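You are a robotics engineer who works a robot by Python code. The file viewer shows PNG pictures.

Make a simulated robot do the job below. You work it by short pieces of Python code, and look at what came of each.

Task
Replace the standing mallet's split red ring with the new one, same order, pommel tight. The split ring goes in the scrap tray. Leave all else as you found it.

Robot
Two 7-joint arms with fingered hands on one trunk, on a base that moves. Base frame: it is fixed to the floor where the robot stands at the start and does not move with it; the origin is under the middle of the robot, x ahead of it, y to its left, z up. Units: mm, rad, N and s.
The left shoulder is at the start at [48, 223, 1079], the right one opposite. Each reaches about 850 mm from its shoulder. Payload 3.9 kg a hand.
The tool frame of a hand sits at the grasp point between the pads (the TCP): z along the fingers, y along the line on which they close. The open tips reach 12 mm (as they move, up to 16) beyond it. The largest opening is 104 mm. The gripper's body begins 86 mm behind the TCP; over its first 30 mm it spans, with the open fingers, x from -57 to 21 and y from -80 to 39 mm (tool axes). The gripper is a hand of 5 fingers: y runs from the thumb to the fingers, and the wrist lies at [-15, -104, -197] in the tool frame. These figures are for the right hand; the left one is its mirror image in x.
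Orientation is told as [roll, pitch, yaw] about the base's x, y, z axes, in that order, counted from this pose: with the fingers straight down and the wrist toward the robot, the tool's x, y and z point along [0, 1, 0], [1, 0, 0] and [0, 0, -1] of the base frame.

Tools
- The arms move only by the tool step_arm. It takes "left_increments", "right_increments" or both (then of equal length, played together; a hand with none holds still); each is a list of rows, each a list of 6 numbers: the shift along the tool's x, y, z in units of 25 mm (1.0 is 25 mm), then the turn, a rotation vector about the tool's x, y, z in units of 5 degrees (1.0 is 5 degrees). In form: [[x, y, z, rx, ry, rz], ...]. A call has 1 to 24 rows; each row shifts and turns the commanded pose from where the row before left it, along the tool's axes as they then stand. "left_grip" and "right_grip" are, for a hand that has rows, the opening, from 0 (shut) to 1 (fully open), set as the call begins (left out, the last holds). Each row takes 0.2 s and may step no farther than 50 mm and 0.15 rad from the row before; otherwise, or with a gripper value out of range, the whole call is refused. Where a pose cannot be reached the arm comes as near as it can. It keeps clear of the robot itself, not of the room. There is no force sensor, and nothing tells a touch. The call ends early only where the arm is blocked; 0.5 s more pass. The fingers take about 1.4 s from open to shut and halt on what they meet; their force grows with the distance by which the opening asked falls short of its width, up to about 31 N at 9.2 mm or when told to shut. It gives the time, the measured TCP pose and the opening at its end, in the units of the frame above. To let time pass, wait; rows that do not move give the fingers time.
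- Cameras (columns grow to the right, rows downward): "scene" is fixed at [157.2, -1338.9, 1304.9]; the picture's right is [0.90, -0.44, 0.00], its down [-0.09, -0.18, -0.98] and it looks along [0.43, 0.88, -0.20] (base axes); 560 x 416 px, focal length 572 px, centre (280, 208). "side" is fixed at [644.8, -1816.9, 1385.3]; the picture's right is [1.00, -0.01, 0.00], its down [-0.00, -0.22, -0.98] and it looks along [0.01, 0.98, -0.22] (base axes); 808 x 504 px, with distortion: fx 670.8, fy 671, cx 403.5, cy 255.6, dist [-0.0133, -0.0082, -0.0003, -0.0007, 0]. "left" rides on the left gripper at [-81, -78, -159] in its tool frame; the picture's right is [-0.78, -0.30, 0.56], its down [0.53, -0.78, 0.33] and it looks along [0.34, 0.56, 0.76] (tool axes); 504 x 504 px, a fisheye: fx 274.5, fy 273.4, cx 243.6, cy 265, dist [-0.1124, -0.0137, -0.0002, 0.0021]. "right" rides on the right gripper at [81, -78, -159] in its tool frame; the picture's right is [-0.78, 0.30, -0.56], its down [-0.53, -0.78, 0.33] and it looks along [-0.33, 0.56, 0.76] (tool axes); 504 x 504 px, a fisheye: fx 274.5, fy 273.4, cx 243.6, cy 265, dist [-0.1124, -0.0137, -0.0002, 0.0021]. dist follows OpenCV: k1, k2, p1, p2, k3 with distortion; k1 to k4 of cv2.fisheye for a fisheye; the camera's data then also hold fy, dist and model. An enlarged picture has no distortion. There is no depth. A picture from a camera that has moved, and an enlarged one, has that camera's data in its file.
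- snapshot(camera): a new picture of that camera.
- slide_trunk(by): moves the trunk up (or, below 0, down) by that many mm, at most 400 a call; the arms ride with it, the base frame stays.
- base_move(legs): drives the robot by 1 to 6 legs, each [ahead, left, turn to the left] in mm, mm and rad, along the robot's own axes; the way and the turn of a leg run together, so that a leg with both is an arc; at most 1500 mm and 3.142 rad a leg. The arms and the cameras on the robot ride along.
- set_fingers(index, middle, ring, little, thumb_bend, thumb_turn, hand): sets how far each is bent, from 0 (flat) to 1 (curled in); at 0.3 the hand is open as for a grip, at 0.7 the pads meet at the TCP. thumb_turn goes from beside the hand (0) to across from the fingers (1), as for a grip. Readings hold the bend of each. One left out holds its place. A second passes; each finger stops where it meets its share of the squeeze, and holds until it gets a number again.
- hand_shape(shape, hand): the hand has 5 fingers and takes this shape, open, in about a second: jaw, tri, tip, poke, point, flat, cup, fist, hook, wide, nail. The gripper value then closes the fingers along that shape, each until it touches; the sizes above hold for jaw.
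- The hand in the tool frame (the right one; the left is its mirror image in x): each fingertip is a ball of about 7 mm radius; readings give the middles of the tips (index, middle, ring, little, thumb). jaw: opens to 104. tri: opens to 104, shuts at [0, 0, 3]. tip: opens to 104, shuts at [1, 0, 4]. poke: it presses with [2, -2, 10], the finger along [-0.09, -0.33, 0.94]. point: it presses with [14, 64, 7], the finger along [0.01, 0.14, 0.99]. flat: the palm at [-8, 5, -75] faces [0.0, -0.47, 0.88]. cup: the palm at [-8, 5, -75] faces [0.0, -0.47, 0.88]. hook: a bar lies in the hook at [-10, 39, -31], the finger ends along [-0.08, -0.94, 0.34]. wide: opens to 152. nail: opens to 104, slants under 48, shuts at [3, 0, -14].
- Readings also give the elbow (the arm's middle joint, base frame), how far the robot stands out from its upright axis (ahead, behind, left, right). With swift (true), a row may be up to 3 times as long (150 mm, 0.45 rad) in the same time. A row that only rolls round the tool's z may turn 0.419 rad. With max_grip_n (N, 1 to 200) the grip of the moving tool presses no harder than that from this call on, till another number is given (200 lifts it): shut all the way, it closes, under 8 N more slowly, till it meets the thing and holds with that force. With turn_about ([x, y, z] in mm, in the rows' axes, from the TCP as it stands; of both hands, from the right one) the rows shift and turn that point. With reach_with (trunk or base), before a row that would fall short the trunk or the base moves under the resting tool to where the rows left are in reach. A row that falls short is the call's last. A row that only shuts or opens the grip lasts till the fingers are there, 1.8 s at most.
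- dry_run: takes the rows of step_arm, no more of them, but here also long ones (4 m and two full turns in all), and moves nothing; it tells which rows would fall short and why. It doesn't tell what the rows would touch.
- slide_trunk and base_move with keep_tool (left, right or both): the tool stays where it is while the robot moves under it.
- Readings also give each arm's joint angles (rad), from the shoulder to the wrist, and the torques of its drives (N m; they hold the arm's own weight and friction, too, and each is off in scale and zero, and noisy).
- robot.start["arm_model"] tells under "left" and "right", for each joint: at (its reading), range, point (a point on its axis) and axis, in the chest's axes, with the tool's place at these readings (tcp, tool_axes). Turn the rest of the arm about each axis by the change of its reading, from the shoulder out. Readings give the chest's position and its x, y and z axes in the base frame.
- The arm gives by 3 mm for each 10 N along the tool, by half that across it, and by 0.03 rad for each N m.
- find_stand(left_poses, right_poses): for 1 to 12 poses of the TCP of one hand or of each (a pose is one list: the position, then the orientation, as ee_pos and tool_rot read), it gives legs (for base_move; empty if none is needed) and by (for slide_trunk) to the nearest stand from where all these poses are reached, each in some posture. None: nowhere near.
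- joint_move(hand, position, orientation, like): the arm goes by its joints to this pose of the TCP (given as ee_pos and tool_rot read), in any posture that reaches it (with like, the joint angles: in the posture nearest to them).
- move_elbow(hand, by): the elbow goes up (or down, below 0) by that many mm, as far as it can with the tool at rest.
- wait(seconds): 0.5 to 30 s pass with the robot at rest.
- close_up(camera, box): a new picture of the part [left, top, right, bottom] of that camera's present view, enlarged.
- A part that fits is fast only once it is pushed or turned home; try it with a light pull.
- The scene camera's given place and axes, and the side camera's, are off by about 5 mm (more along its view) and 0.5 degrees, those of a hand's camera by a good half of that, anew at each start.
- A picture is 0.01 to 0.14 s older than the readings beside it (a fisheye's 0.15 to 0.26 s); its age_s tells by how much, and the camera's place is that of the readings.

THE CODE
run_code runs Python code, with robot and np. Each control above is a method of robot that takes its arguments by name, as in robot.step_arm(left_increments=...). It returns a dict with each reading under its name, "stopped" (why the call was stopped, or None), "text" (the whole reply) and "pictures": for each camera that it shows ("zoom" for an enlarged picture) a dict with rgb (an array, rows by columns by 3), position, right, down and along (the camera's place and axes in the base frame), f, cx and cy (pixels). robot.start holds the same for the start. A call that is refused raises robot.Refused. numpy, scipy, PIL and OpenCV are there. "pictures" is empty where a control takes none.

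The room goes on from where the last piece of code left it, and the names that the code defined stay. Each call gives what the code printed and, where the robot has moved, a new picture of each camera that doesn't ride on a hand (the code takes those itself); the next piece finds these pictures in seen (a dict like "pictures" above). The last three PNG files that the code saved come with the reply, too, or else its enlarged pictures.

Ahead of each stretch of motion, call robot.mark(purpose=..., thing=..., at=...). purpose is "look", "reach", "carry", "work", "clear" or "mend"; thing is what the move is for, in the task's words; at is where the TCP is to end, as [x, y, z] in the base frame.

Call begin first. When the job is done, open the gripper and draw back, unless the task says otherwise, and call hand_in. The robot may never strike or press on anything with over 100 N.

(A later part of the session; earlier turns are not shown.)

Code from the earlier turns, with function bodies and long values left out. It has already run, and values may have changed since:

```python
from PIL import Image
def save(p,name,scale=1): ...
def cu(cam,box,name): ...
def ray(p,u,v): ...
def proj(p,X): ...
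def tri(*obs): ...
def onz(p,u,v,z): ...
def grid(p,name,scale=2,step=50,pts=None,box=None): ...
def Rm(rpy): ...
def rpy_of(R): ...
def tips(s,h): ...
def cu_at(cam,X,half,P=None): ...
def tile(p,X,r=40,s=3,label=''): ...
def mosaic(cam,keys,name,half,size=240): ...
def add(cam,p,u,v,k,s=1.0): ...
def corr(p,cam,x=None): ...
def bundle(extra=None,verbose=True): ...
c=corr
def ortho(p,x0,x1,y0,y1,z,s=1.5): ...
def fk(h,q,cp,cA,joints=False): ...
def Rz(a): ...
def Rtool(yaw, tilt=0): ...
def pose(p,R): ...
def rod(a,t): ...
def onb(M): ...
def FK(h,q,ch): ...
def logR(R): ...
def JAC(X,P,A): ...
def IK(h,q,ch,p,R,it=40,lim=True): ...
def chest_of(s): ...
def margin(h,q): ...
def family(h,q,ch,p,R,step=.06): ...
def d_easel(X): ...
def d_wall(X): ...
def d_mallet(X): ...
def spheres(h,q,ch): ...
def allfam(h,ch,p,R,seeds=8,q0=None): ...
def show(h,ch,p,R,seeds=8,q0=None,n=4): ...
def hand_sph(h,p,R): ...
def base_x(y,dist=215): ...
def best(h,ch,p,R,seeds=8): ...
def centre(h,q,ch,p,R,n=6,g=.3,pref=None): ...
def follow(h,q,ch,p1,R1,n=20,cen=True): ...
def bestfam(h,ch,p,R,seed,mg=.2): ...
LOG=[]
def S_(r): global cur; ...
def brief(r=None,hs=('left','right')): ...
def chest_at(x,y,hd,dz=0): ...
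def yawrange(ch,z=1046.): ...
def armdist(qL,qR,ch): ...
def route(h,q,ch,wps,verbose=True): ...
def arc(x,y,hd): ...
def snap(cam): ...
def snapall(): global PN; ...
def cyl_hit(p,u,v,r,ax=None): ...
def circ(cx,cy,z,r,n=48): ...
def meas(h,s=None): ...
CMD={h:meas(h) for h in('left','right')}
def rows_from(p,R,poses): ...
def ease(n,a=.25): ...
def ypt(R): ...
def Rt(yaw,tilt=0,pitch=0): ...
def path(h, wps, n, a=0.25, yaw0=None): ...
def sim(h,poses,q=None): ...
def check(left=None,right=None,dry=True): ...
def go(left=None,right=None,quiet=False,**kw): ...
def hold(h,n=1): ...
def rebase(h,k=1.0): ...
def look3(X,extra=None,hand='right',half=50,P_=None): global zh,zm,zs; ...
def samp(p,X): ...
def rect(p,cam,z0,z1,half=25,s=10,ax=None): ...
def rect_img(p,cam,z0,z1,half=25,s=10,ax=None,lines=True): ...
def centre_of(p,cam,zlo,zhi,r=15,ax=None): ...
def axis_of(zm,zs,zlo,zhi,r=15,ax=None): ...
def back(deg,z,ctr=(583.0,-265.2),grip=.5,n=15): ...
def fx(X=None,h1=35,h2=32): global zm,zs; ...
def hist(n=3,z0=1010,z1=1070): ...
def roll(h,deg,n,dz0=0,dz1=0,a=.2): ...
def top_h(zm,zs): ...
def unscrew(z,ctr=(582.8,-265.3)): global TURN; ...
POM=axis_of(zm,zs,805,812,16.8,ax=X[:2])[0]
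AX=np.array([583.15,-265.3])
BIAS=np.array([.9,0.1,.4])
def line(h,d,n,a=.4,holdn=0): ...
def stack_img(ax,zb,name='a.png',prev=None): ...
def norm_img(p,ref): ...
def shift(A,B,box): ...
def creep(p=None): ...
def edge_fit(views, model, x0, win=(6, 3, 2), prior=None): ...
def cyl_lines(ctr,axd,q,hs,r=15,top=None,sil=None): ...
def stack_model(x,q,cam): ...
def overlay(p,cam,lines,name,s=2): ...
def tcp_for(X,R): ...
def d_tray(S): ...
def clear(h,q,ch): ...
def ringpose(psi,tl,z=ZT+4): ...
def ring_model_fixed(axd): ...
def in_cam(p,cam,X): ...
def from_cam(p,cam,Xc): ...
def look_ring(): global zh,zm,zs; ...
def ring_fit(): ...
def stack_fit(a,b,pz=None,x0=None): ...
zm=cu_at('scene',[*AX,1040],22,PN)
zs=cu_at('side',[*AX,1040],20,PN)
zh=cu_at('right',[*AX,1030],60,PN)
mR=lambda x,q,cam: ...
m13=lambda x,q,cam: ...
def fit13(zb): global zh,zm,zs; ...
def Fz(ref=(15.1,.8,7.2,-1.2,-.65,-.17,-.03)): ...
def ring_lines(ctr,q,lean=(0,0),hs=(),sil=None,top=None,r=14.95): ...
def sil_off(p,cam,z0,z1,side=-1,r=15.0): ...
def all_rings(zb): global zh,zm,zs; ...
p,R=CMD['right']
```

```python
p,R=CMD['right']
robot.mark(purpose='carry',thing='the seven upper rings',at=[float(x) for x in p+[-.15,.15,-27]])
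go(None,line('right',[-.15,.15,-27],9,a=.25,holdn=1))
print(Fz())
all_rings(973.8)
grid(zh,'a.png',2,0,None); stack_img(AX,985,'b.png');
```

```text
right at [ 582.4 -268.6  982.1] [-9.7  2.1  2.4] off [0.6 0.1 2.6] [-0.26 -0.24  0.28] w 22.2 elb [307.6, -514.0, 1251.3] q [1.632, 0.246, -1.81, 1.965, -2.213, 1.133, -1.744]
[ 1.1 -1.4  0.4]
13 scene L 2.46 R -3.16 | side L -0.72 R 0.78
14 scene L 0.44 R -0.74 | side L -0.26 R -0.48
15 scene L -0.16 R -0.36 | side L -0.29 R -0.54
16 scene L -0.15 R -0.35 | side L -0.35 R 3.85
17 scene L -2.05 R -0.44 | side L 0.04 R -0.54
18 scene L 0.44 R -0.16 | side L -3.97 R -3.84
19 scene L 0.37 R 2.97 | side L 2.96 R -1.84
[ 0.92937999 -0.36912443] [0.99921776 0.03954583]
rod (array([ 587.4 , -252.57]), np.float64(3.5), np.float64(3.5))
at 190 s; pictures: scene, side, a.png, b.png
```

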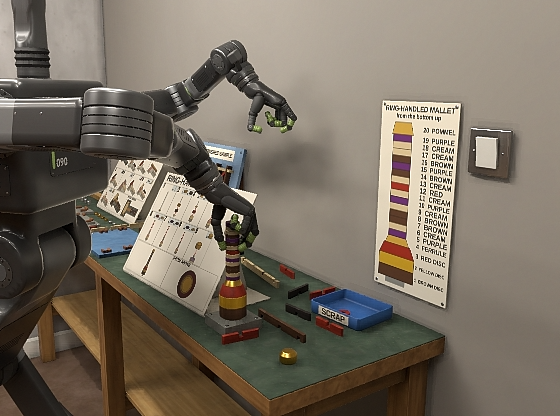

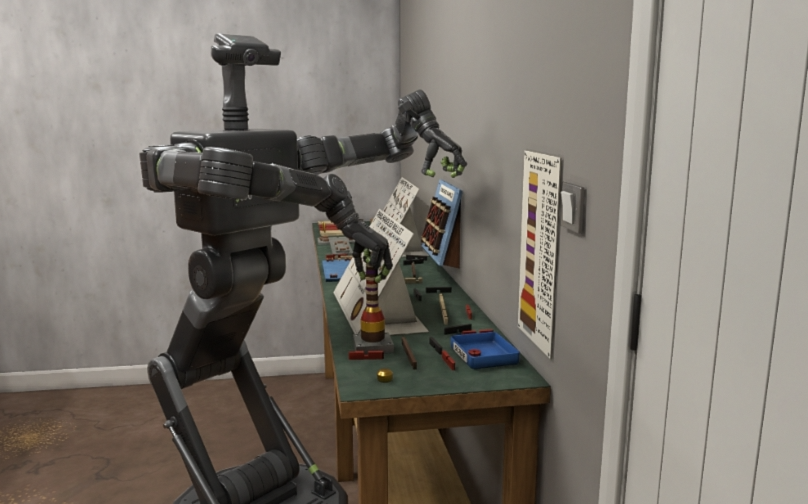

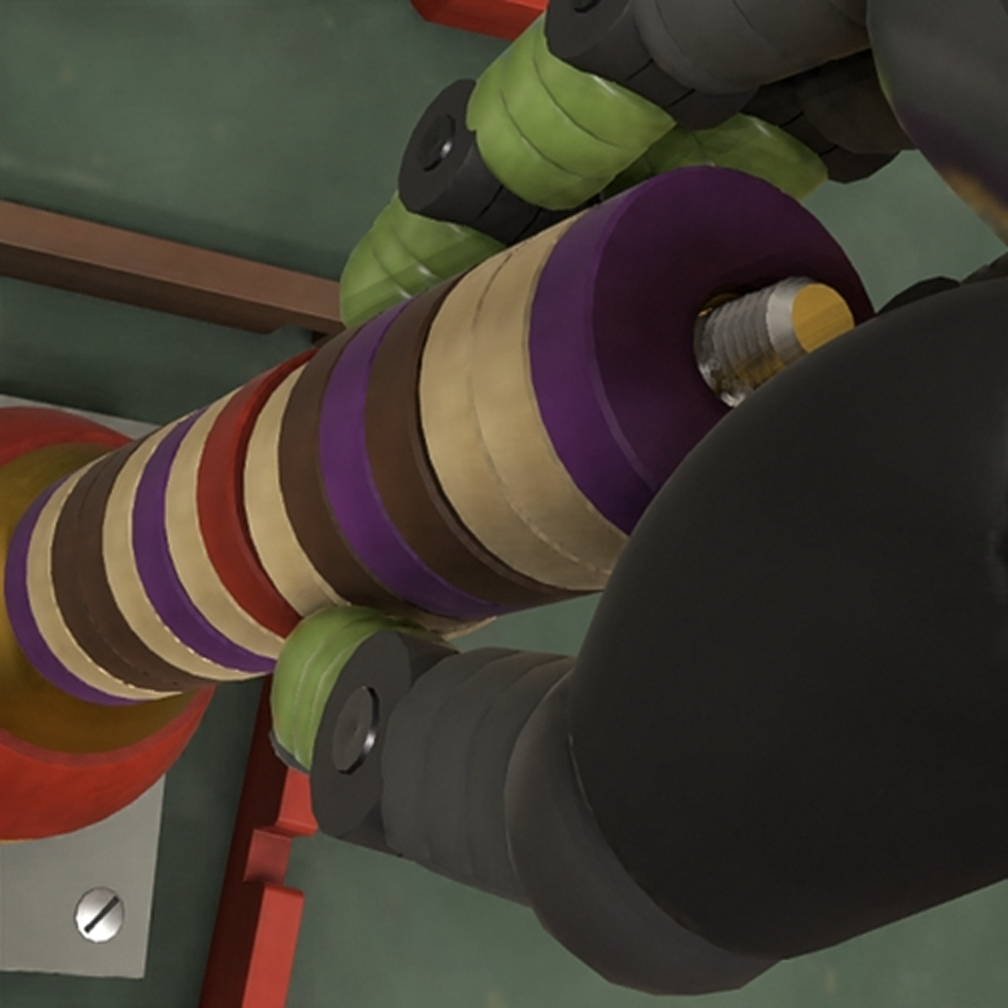

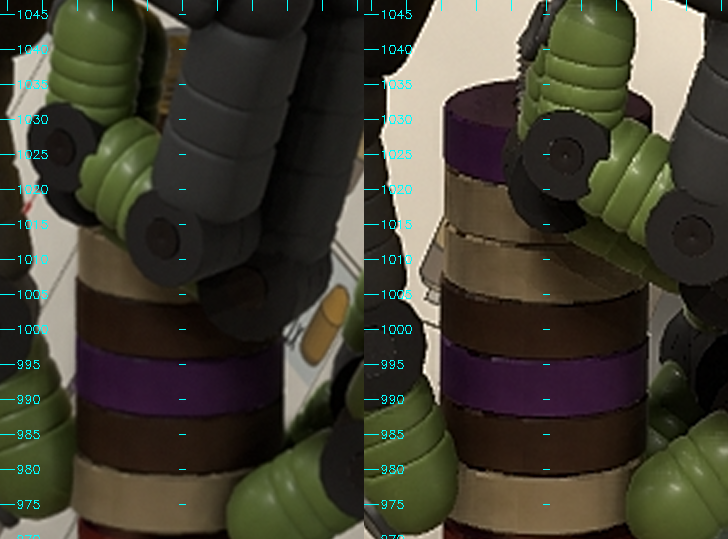

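```python
p,R=CMD['right']
robot.mark(purpose='clear',thing='the seven upper rings',at=[float(x) for x in p+[.5,.5,-1]])
go(None,[(p+[.5,.5,-1],R)]*4,right_grip=0.42)
print(cur['right_fingertips'])
look3(np.array([*AX,1000.]),half=75)
print(POM)
```

```text
right at [ 583.2 -266.7  981. ] [-9.7  2.1  2.4] off [0.9 1.6 2.5] [-0.26 -0.24  0.28] w 43.2 elb [314.0, -514.0, 1255.5] q [1.63, 0.243, -1.81, 1.963, -2.217, 1.133, -1.742]
[[8.3, 28.9, 3.9], [-9.7, 29.3, 4.3], [-25.4, -6.8, -59.0], [-36.8, -8.2, -65.0], [0.0, -29.3, 2.6]]
[ 615.71 -462.28]
at 191 s; pictures: scene, side, a.png, b.png, c.png
```

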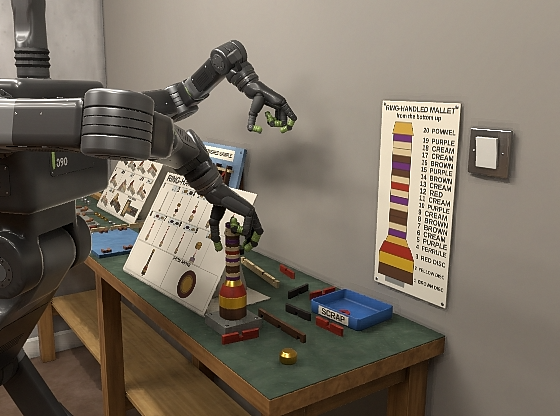

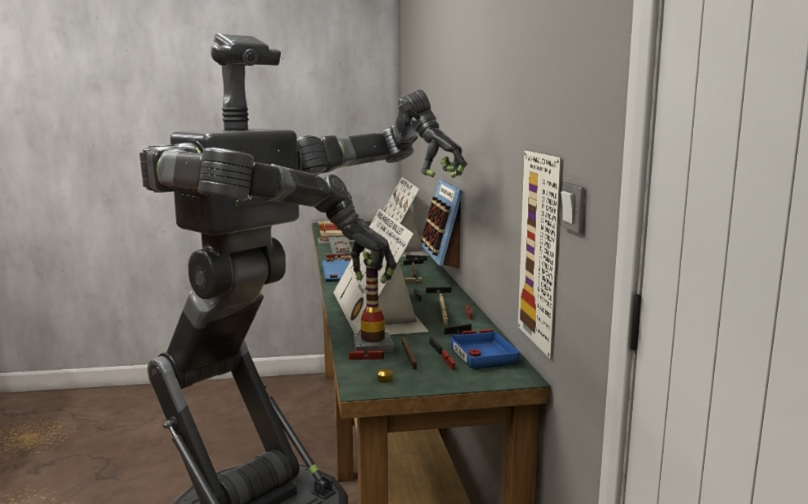

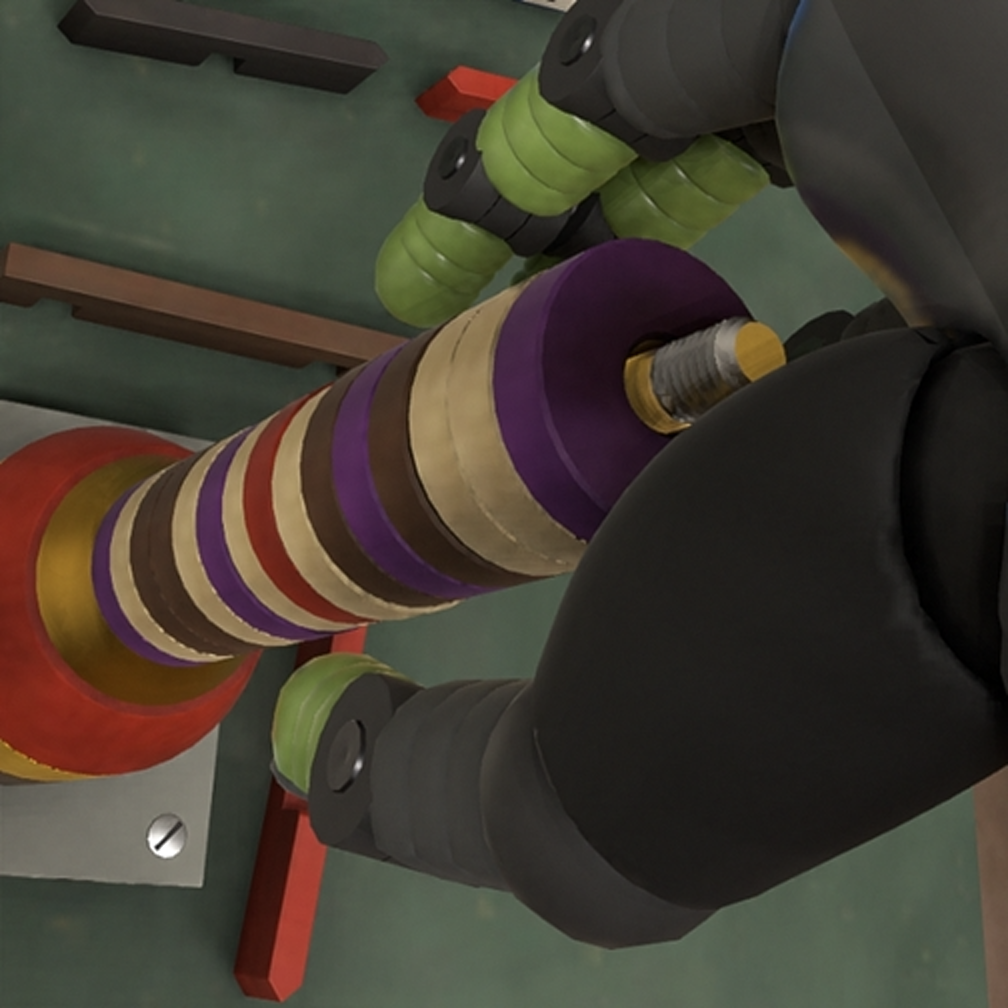

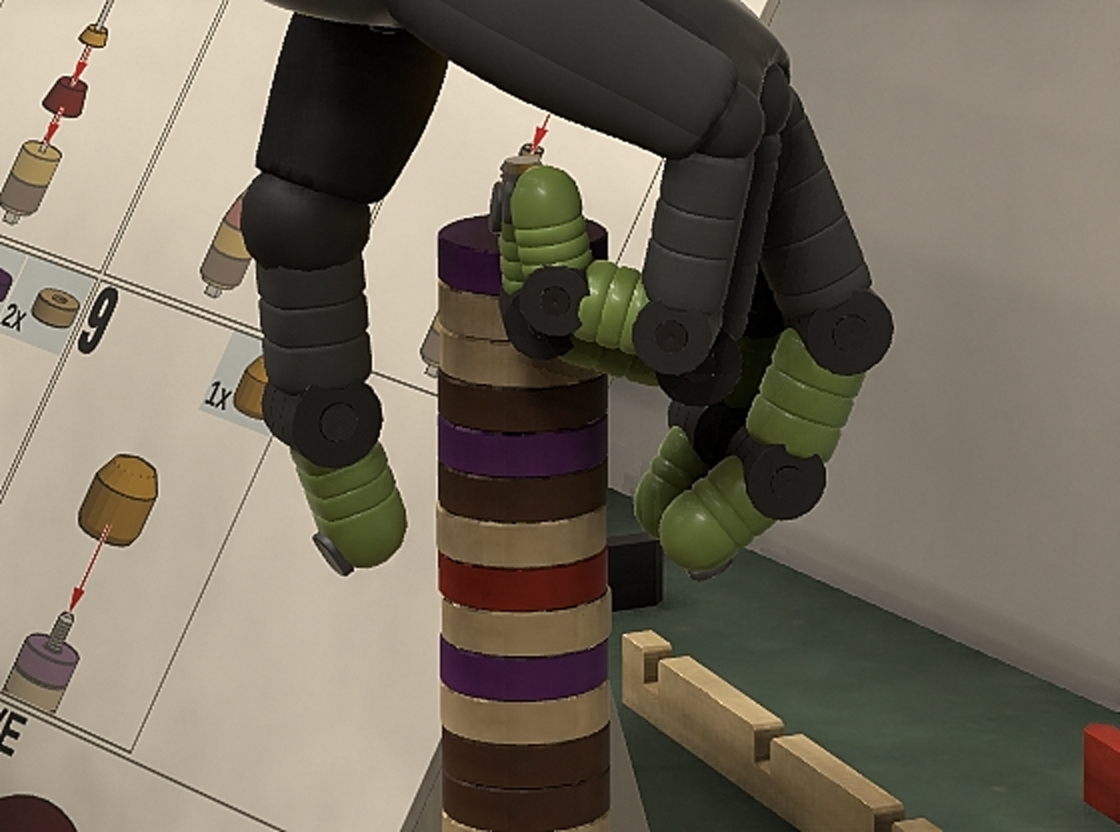

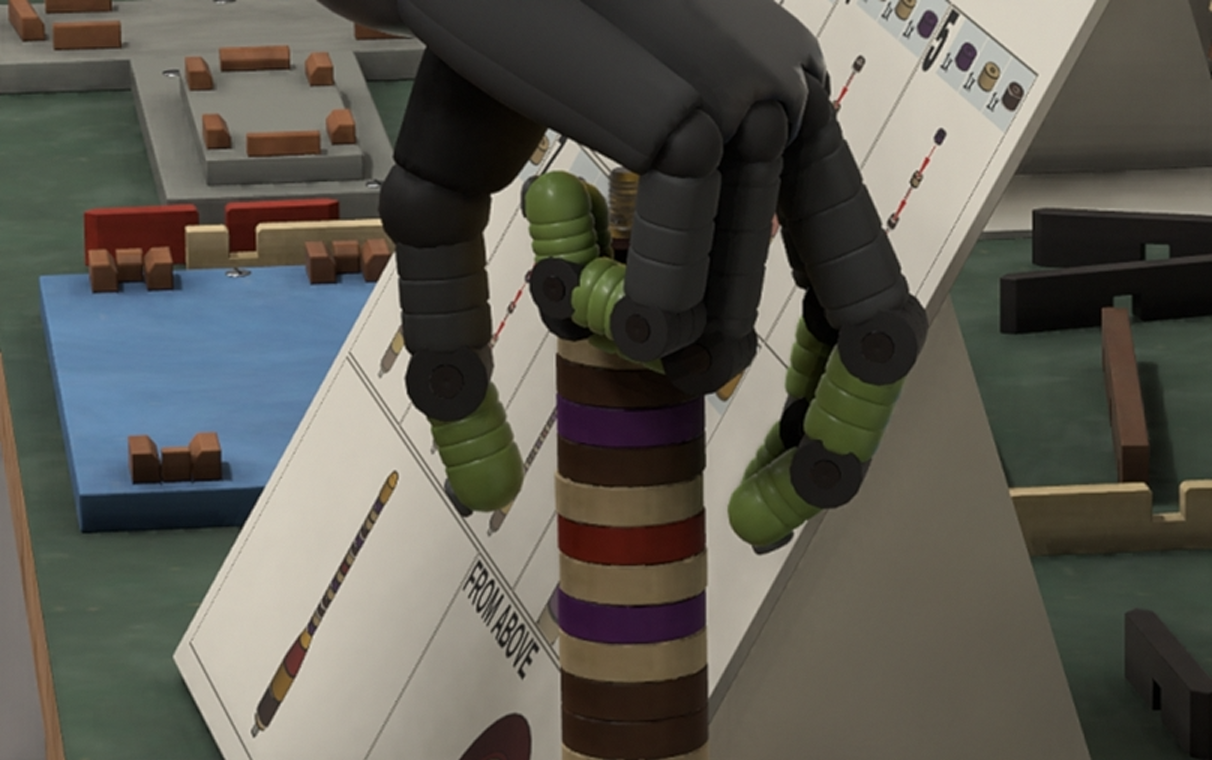

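```python
print('BIAS',BIAS)
for L in LOG:
    p=np.array(L['right_ee_pos'])
    if np.linalg.norm(p[:2]-POM)<30 and p[2]<950: print(L['time_s'],L['right_ee_pos'],L['right_tool_rot'],L['right_grip_width'],L['right_joint angles'])
a=cu_at('scene',[*POM,812],25); b=cu_at('side',[*POM,812],22)
print(axis_of(a,b,805,814,16.7,POM))
Image.fromarray(np.hstack([rect_img(b,'side',790,835,30,8,POM),rect_img(a,'scene',790,835,30,8,POM)])).save('a.png')
p,R=CMD['right']
wp=[(582.6,-268.5,1020,-10,2,2),(583,-269,1062,-10,1,1),(590,-310,1078,-10,0,0),(606,-410,1020,-10,0,0),(614.5,-462,915,-10,0,0),(615,-464,848,-10,0,0)]
PR=path('right',wp,22,.2)
for q in PR: print(q[0].round(1),end=' ')
print(); Q=check(None,PR,False)
```

```text
BIAS [0.9 0.1 0.4]
95.5 [617.0, -465.3, 823.0] [-0.003, 0.0, -0.168] 20.8 [1.323, 0.429, -1.89, 1.421, -2.314, 0.623, -2.231]
96.5 [617.8, -466.2, 813.4] [-0.003, -0.002, -0.168] 20.8 [1.304, 0.422, -1.892, 1.4, -2.332, 0.609, -2.227]
98.3 [615.8, -463.3, 811.3] [-0.003, 0.0, -0.168] 58.5 [1.3, 0.421, -1.892, 1.398, -2.334, 0.607, -2.225]
(array([ 615.57, -462.66]), np.float64(16.7), np.float64(16.6))
[ 582.3 -268.3  982.5] [ 582.4 -268.3  994.2] [ 582.5 -268.4 1011.9] [ 582.7 -268.6 1034.9] [ 582.9 -268.9 1058.3] [ 584.8 -279.1 1070.7] [ 589.2 -305.5 1077.7] [ 592.7 -326.7 1075.7] [ 596.2 -348.3 1067.5] [ 599.6 -369.4 1055.1] [ 602.6 -388.9 1040.2] [ 605.3 -405.5 1024.8] [ 607.5 -419.2 1009.3] [ 609.7 -432.7  990.7] [ 611.6 -445.   969.9] [ 613.2 -454.8  947.7] [ 614.3 -460.8  925.4] [ 614.6 -462.6  903.5] [ 614.9 -463.4  882.2] [ 615.  -463.9  864.2] [ 615.  -464.   852.2] [ 615. -464.  848.] 
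right err 0.000 mg 0.52 [ 1.37  0.46 -1.88  1.48 -2.28  0.66 -2.24] elb [ 247. -544. 1171.] {'easelArm': 211, 'easelHand': 89, 'wallArm': 388, 'wallHand': 278, 'mallet': 48} step 27.7 mm 0.015 rad
arm distance 180
at 191 s; pictures: a.png
```

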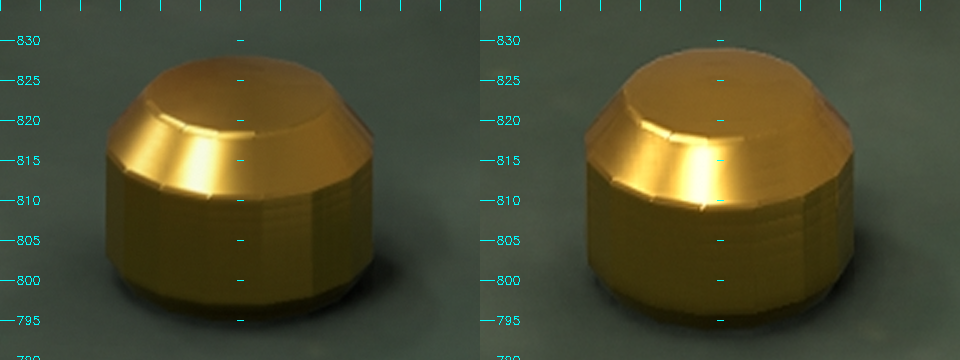

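```python
robot.mark(purpose='reach',thing='pommel',at=[615,-464,812.6])
go(None,PR+[PR[-1]],right_grip=0.5)
def pom_model(x,q,cam):
    ctr=np.array(x[:3]); axd=np.array([x[3]/57.3,x[4]/57.3,1.]); axd/=np.linalg.norm(axd)
    return cyl_lines(ctr,axd,q,[],16.6,None,(4.5,15))+cyl_lines(ctr,axd,q,[16.0],16.6)
look3(np.array([*POM,815.]),half=70,P_=np.vstack([circ(*POM,816.4,16.7,32),circ(*POM,822.9,11.8,24)]))
print(tips(cur,'right').round(1))
```

```text
right at [ 618.3 -463.4  849.4] [-9.9  0.1 -0.1] off [3.3 0.6 1.4] [ 0.09 -0.13  0.15] w 51.9 elb [246.4, -549.9, 1173.0] q [1.389, 0.452, -1.899, 1.48, -2.264, 0.651, -2.231]
[[ 652.3 -461.6  845.7]
 [ 649.5 -477.8  845. ]
 [ 607.  -485.7  905.7]
 [ 603.1 -497.9  910.9]
 [ 584.4 -457.7  845.6]]
at 196 s; pictures: scene, side, a.png, b.png, c.png
```

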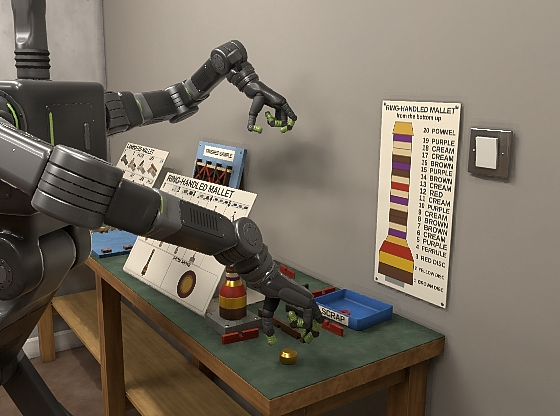

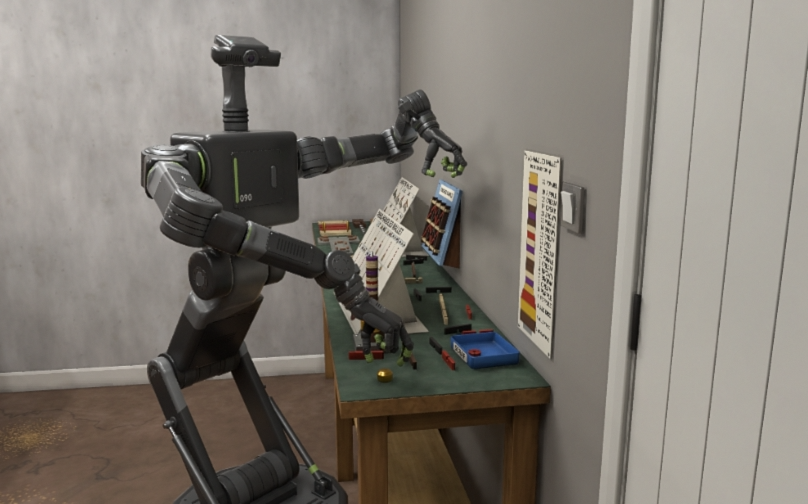

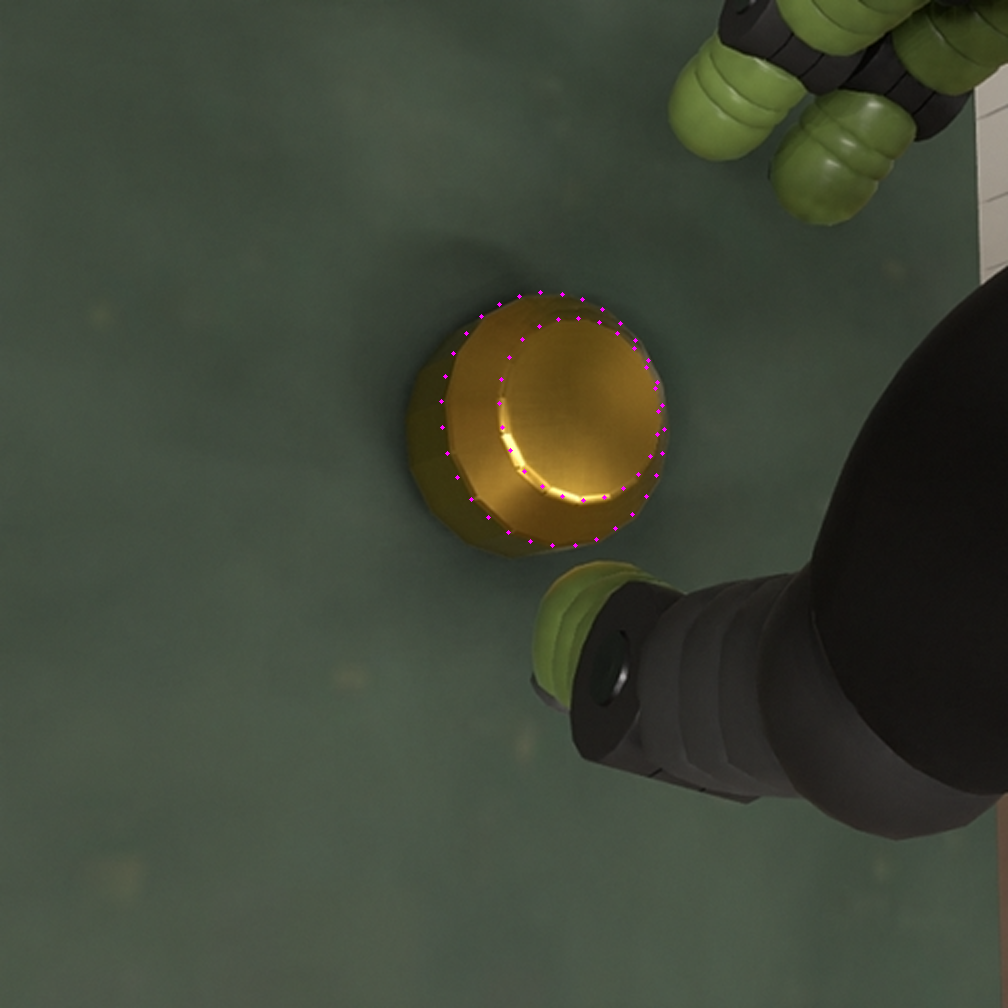

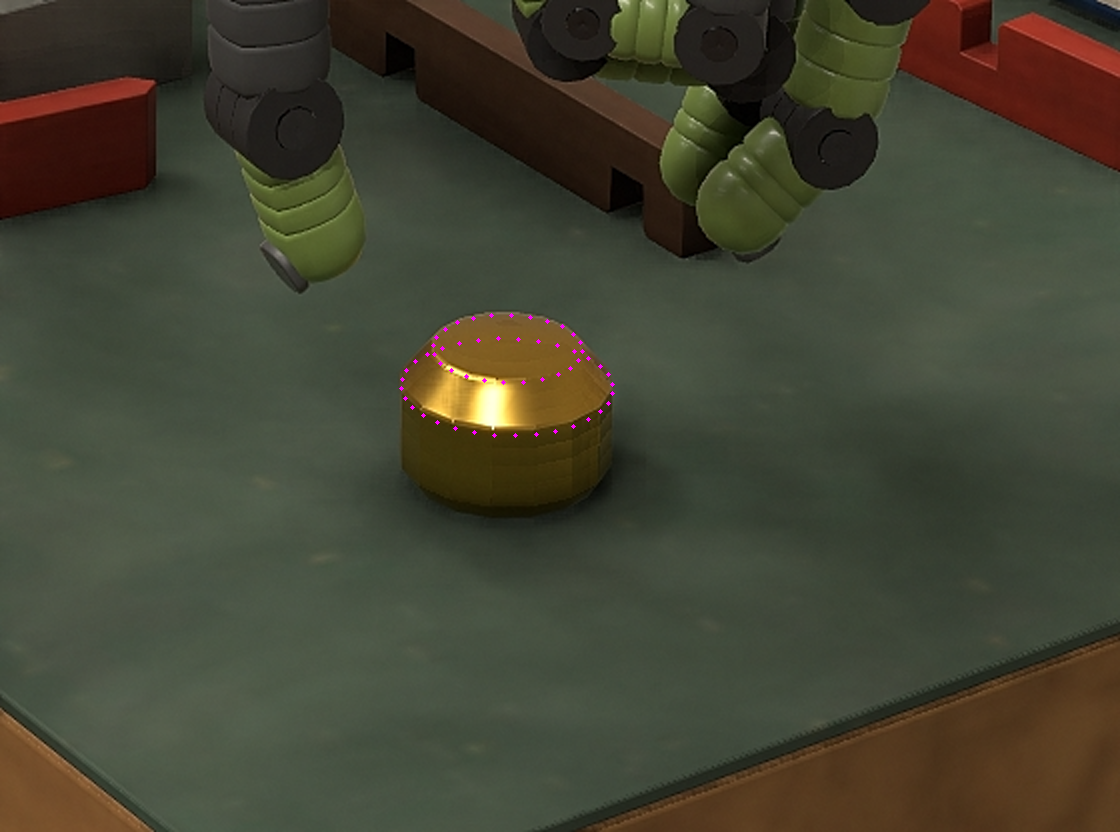

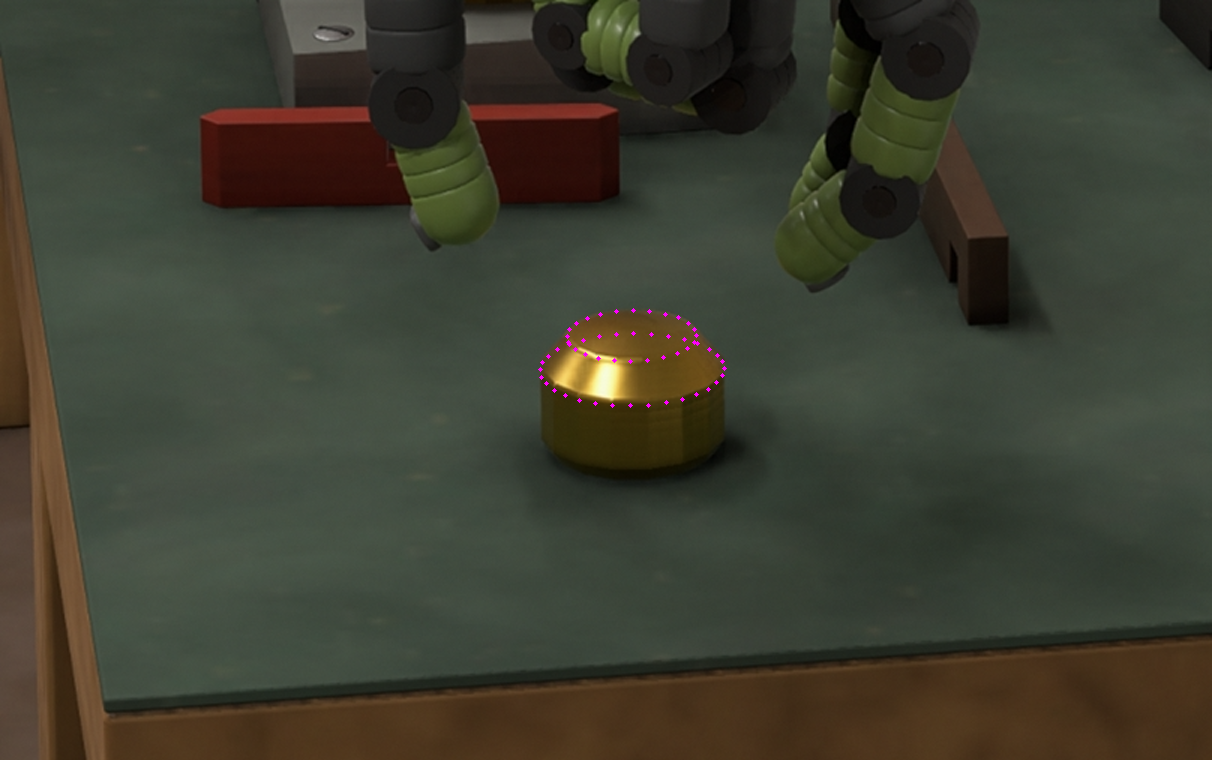

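```python
robot.mark(purpose='reach',thing='pommel',at=[613.4,-462.7,812.4])
PR=path('right',[(613.4,-462.7,812.4,-10,0,0)],5,.4)
go(None,PR+[PR[-1]],right_grip=0.45)
print(tips(cur,'right').round(1))
```

```text
right at [ 615.1 -462.   813.8] [-9.9  0.1 -0.1] off [1.7 0.7 1.4] [ 0.09 -0.13  0.15] w 46.9 elb [249.3, -538.6, 1150.9] q [1.314, 0.426, -1.902, 1.412, -2.33, 0.604, -2.21]
[[ 645.8 -459.8  810.3]
 [ 643.4 -475.9  809.3]
 [ 603.8 -484.3  870.1]
 [ 599.9 -496.3  875.3]
 [ 583.7 -456.5  810.7]]
at 197 s; pictures: scene, side
```

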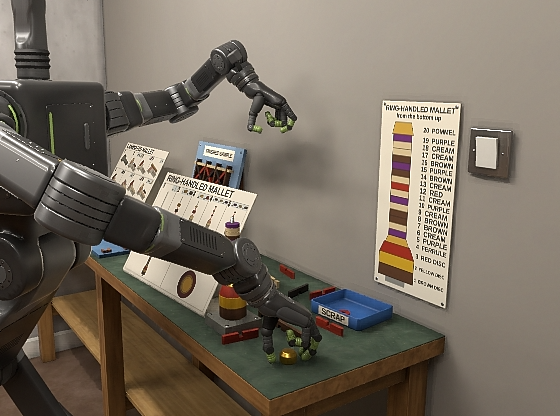

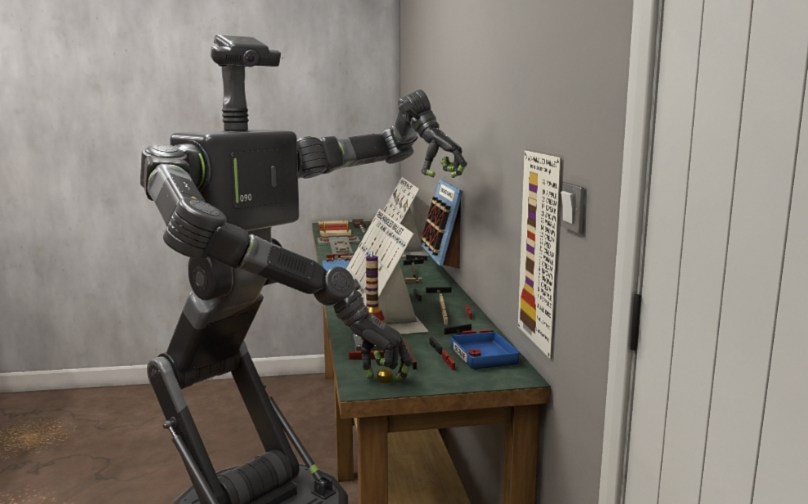

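```python
go(None,hold('right'),right_grip=0,max_grip_n=14)
print(cur['right_fingertips'])
look3(np.array([*POM,812.]),half=60,P_=np.vstack([circ(*POM,816.4,16.7,32),circ(*POM,822.9,11.8,24)]))
```

```text
right at [ 615.  -462.2  813.6] [-9.9  0.1 -0.1] off [1.6 0.5 1.2] [ 0.09 -0.13  0.15] w 28.8 elb [249.2, -541.0, 1150.5] q [1.314, 0.426, -1.902, 1.414, -2.332, 0.604, -2.21]
[[8.7, 18.5, 4.0], [-9.7, 18.9, 2.6], [-25.6, -7.2, -58.3], [-35.4, -8.4, -63.9], [0.1, -22.0, 1.7]]
at 198 s; pictures: scene, side, a.png, b.png, c.png
```

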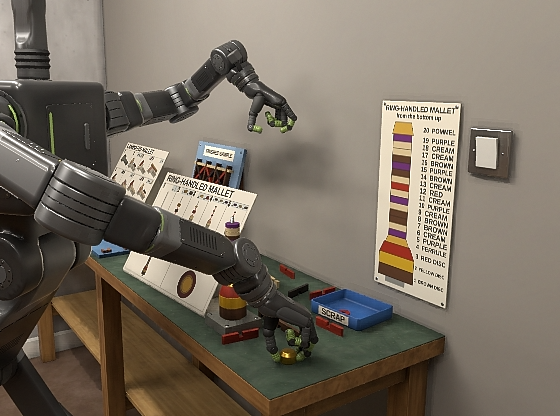

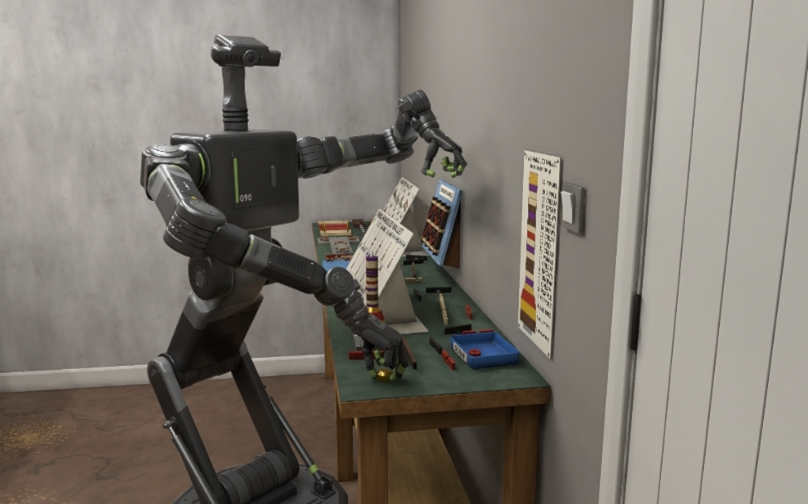

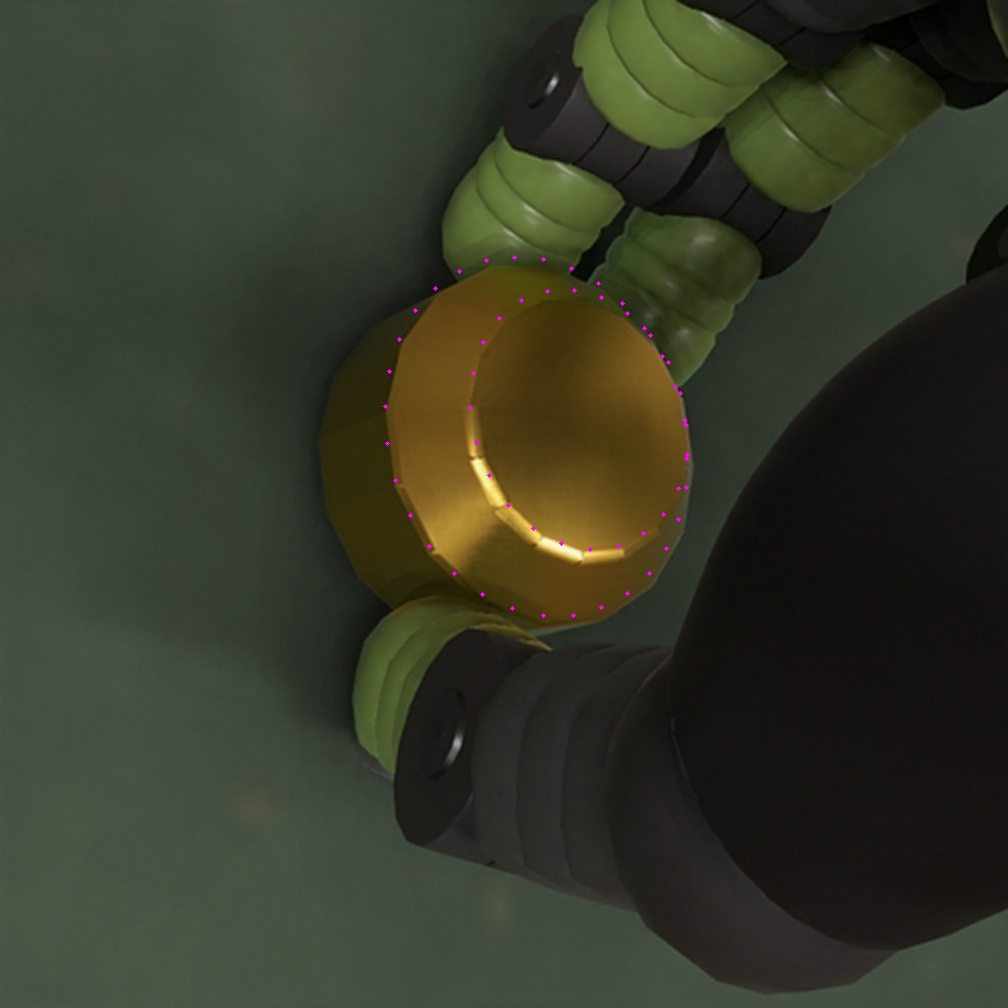

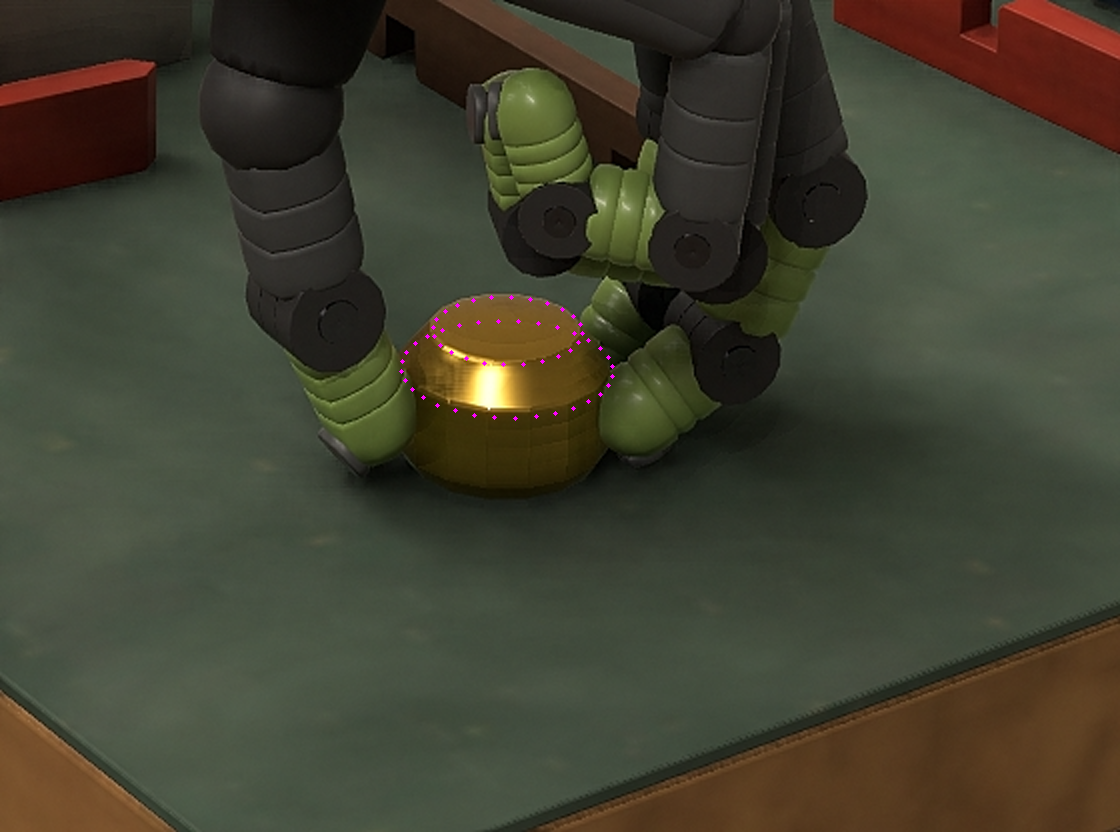

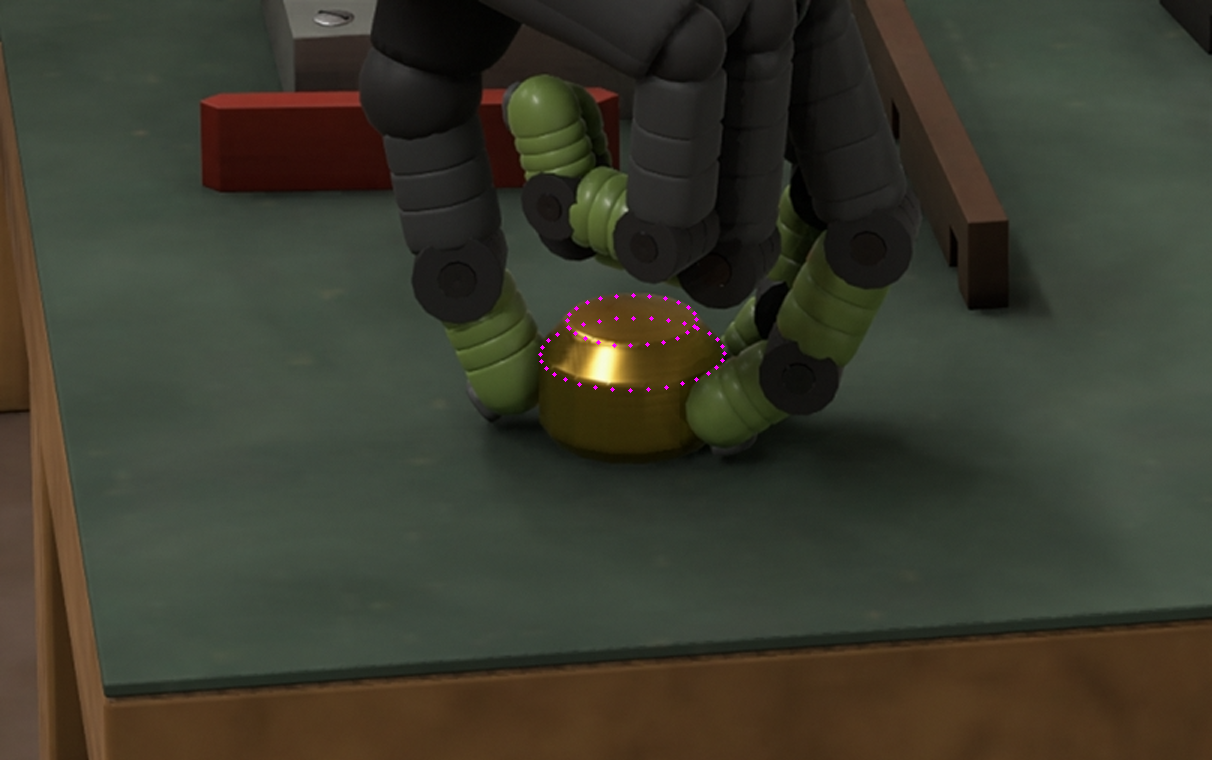

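```python
REFP=zh
wp=[(613.3,-462.5,850,-10,0,0),(612,-455,930,-6,0,0),(603,-405,1035,6,0,0),(588,-305,1082,20,0,0),(582.6,-265.6,1064,25,0,0)]
PR=path('right',wp,20,.25)
for q in PR: print(q[0].round(1),end=' ')
print(); Q=check(None,PR,False)
sv=CMD['right']; CMD['right']=(np.array([582.6,-265.6,1047]),Rt(25)); ST=roll('right',-240,22); CMD['right']=sv
Q=check(None,PR+[(np.array([582.6,-265.6,1047]),Rt(25))]+ST,False)
for L in LOG:
    if 20<L['time_s']<95: print(L['time_s'],L['left_ee_pos'],L['right_ee_pos'],round(ypt(Rm(L['right_tool_rot']))[0],1),L['right_grip_width'],L['right_joint angles'])
```

```text
[ 613.4 -462.7  816.1] [ 613.4 -462.7  826.9] [ 613.3 -462.6  843.7] [ 613.2 -462.1  865. ] [ 612.9 -460.3  888.7] [ 612.4 -457.6  912.4] [ 611.8 -454.1  935.4] [ 610.7 -447.9  959. ] [ 609.  -438.7  982.9] [ 606.9 -427.2 1005.3] [ 604.6 -414.2 1024.6] [ 602.2 -400.1 1039.5] [ 599.3 -381.8 1053.5] [ 596.  -359.8 1066.3] [ 592.5 -336.2 1076.2] [ 589.2 -313.2 1081.5] [ 586.4 -293.9 1080.1] [ 584.4 -278.7 1072.8] [ 583.  -269.  1066.4] [ 582.6 -265.6 1064. ] 
right err 0.000 mg 0.35 [ 1.79  0.36 -1.73  1.91 -1.72  0.84 -2.62] elb [ 276. -530. 1301.] {'easelArm': 250, 'easelHand': 86, 'wallArm': 387, 'wallHand': 278, 'mallet': 66} step 25.9 mm 0.054 rad
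arm distance 210
right err 0.000 mg 0.00 [ 1.74 -0.15 -1.83  0.98 -0.73  1.78  1.02] elb [ 392. -409. 1283.] {'easelArm': 112, 'easelHand': 72, 'wallArm': 194, 'wallHand': 203, 'mallet': 66} step 25.9 mm 0.222 rad
arm distance 96
23.7 [763.4, -73.5, 1192.4] [584.2, -264.3, 1045.3] 145.4 52.5 [1.669, -0.145, -1.698, 0.979, -0.859, 1.834, 1.072]
25.6 [763.3, -73.6, 1192.5] [584.2, -264.2, 1045.0] 145.4 22.8 [1.667, -0.147, -1.698, 0.977, -0.857, 1.836, 1.073]
30.5 [763.1, -73.5, 1192.7] [583.3, -264.0, 1046.5] 25.2 20.9 [1.763, 0.353, -1.745, 1.922, -1.777, 0.827, -2.588]
35.3 [763.3, -73.7, 1192.5] [583.4, -267.1, 1046.3] 145.2 51.6 [1.663, -0.147, -1.696, 0.977, -0.866, 1.84, 1.075]
37.1 [763.3, -73.6, 1192.5] [582.7, -266.3, 1045.7] 145.5 25.5 [1.663, -0.145, -1.696, 0.977, -0.867, 1.84, 1.07]
42.0 [763.3, -73.5, 1192.7] [581.3, -265.3, 1047.4] 25.2 22.0 [1.758, 0.358, -1.74, 1.923, -1.773, 0.829, -2.597]
47.2 [763.3, -73.6, 1192.4] [584.1, -265.5, 1045.9] 145.2 52.2 [1.658, -0.147, -1.695, 0.974, -0.867, 1.836, 1.07]
49.1 [763.3, -73.4, 1192.5] [584.0, -265.1, 1045.7] 145.3 22.8 [1.658, -0.147, -1.695, 0.972, -0.867, 1.838, 1.07]
54.1 [763.6, -73.8, 1192.4] [583.3, -266.2, 1046.9] 25.5 19.8 [1.761, 0.356, -1.733, 1.922, -1.766, 0.836, -2.602]
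58.9 [763.4, -73.4, 1192.4] [583.5, -265.8, 1046.7] 145.2 52.0 [1.67, -0.147, -1.707, 0.976, -0.85, 1.834, 1.068]
60.6 [763.2, -73.6, 1192.5] [583.1, -266.0, 1046.6] 145.5 24.2 [1.67, -0.147, -1.707, 0.977, -0.85, 1.834, 1.065]
65.4 [763.4, -72.8, 1190.2] [582.8, -264.4, 1049.1] 25.1 19.5 [1.765, 0.351, -1.747, 1.915, -1.761, 0.826, -2.599]
66.3 [763.4, -73.2, 1190.7] [583.5, -265.3, 1050.2] 25.0 19.4 [1.766, 0.354, -1.744, 1.916, -1.758, 0.829, -2.599]
67.0 [764.8, -72.6, 1191.8] [583.6, -265.1, 1049.3] 25.0 19.4 [1.763, 0.354, -1.745, 1.916, -1.765, 0.824, -2.597]
71.8 [765.0, -72.6, 1191.6] [583.7, -264.8, 1048.8] 145.2 52.4 [1.672, -0.148, -1.707, 0.974, -0.852, 1.834, 1.07]
73.8 [764.9, -72.7, 1191.7] [583.4, -264.2, 1048.2] 145.5 21.5 [1.67, -0.148, -1.707, 0.974, -0.852, 1.836, 1.066]
78.6 [765.1, -72.7, 1191.9] [583.9, -265.3, 1047.8] 25.2 20.9 [1.773, 0.356, -1.747, 1.923, -1.765, 0.82, -2.595]
83.5 [765.0, -72.5, 1191.6] [583.1, -264.0, 1048.8] 145.3 52.1 [1.676, -0.145, -1.709, 0.983, -0.843, 1.831, 1.07]
85.1 [765.2, -72.6, 1191.5] [583.5, -265.2, 1049.0] 145.4 22.3 [1.674, -0.145, -1.71, 0.981, -0.845, 1.833, 1.066]
90.0 [764.9, -72.6, 1191.6] [583.1, -265.2, 1051.3] 25.4 17.6 [1.765, 0.354, -1.738, 1.916, -1.759, 0.833, -2.609]
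91.2 [764.7, -72.6, 1191.7] [582.6, -264.8, 1058.8] 25.4 17.9 [1.777, 0.356, -1.728, 1.918, -1.74, 0.841, -2.613]
at 198 s; pictures: none, as the robot has not moved
```

```python
robot.mark(purpose='carry',thing='pommel',at=[582.6,-265.6,1064])
go(None,PR+[PR[-1]])
def pom_model(x,q,cam):
    ctr=np.array(x[:3]); axd=np.array([x[3]/57.3,x[4]/57.3,1.]); axd/=np.linalg.norm(axd)
    u=np.cross(axd,[0,1,0]); u/=np.linalg.norm(u); v=np.cross(axd,u); a=np.linspace(0,2*np.pi,33)[:-1]
    top=ctr+22.9*axd+12.0*(np.outer(np.cos(a),u)+np.outer(np.sin(a),v))
    L=cyl_lines(ctr,axd,q,[16.4],16.6,None,(4.5,15))+[top]
    if cam=='right': L+=cyl_lines(ctr,axd,q,[3.5],16.6)
    else: L+=cyl_lines(ctr,axd,q,[0],13.5)
    return L
def pom_fit(zb):
    global zh,zm,zs
    snapall(); X=[*AX,zb+8]; zh=cu_at('right',X,60,PN); zm=cu_at('scene',X,25,PN); zs=cu_at('side',X,22,PN)
    xf,e,n=edge_fit([(zm,'scene',None),(zs,'side',None)],pom_model,[*AX,zb,0,0],win=(10,6,3,2),prior=lambda x:x[3:]/20); print('fixed',xf.round(2).tolist(),round(e,2),n)
    xh,e,n=edge_fit([(zh,'right',None)],pom_model,xf,win=(10,6,3,2),prior=lambda x:[(x[2]-xf[2])*3,x[3]/20,x[4]/20]); print('hand',xh.round(2).tolist(),round(e,2),n)
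    print('ring19',axis_of(zm,zs,1023,1027,15),'rings',axis_of(zm,zs,1005,1025,15))
    overlay(zh,'right',pom_model(xh,c(zh,'right'),'right')+[circ(*AX,1029.4,14.6,32)],'a.png'); overlay(zm,'scene',pom_model(xf,c(zm,'scene'),'scene'),'b.png')
    Image.fromarray(np.hstack([rect_img(zs,'side',1015,zb+32,30,9,AX),rect_img(zm,'scene',1015,zb+32,30,9,AX)])).save('c.png')
    return xf,xh
xf,xh=pom_fit(1052)
```

```text
right at [ 583.  -264.6 1065.2] [25.3 -0.1  0.2] off [0.4 1.  1.2] [-0.15  0.18  0.27] w 26.1 elb [277.5, -532.1, 1299.0] q [1.787, 0.358, -1.714, 1.913, -1.714, 0.855, -2.623]
fixed [584.12, -264.46, 1051.98, -1.04, 1.34] 0.12 124
hand [582.34, -263.91, 1051.98, 2.77, 0.17] 0.09 74
ring19 (array([ 583.29, -265.08]), np.float64(14.9), np.float64(15.0)) rings (array([ 583.39, -265.1 ]), np.float64(14.9), np.float64(14.9))
at 203 s; pictures: scene, side, a.png, b.png, c.png
```

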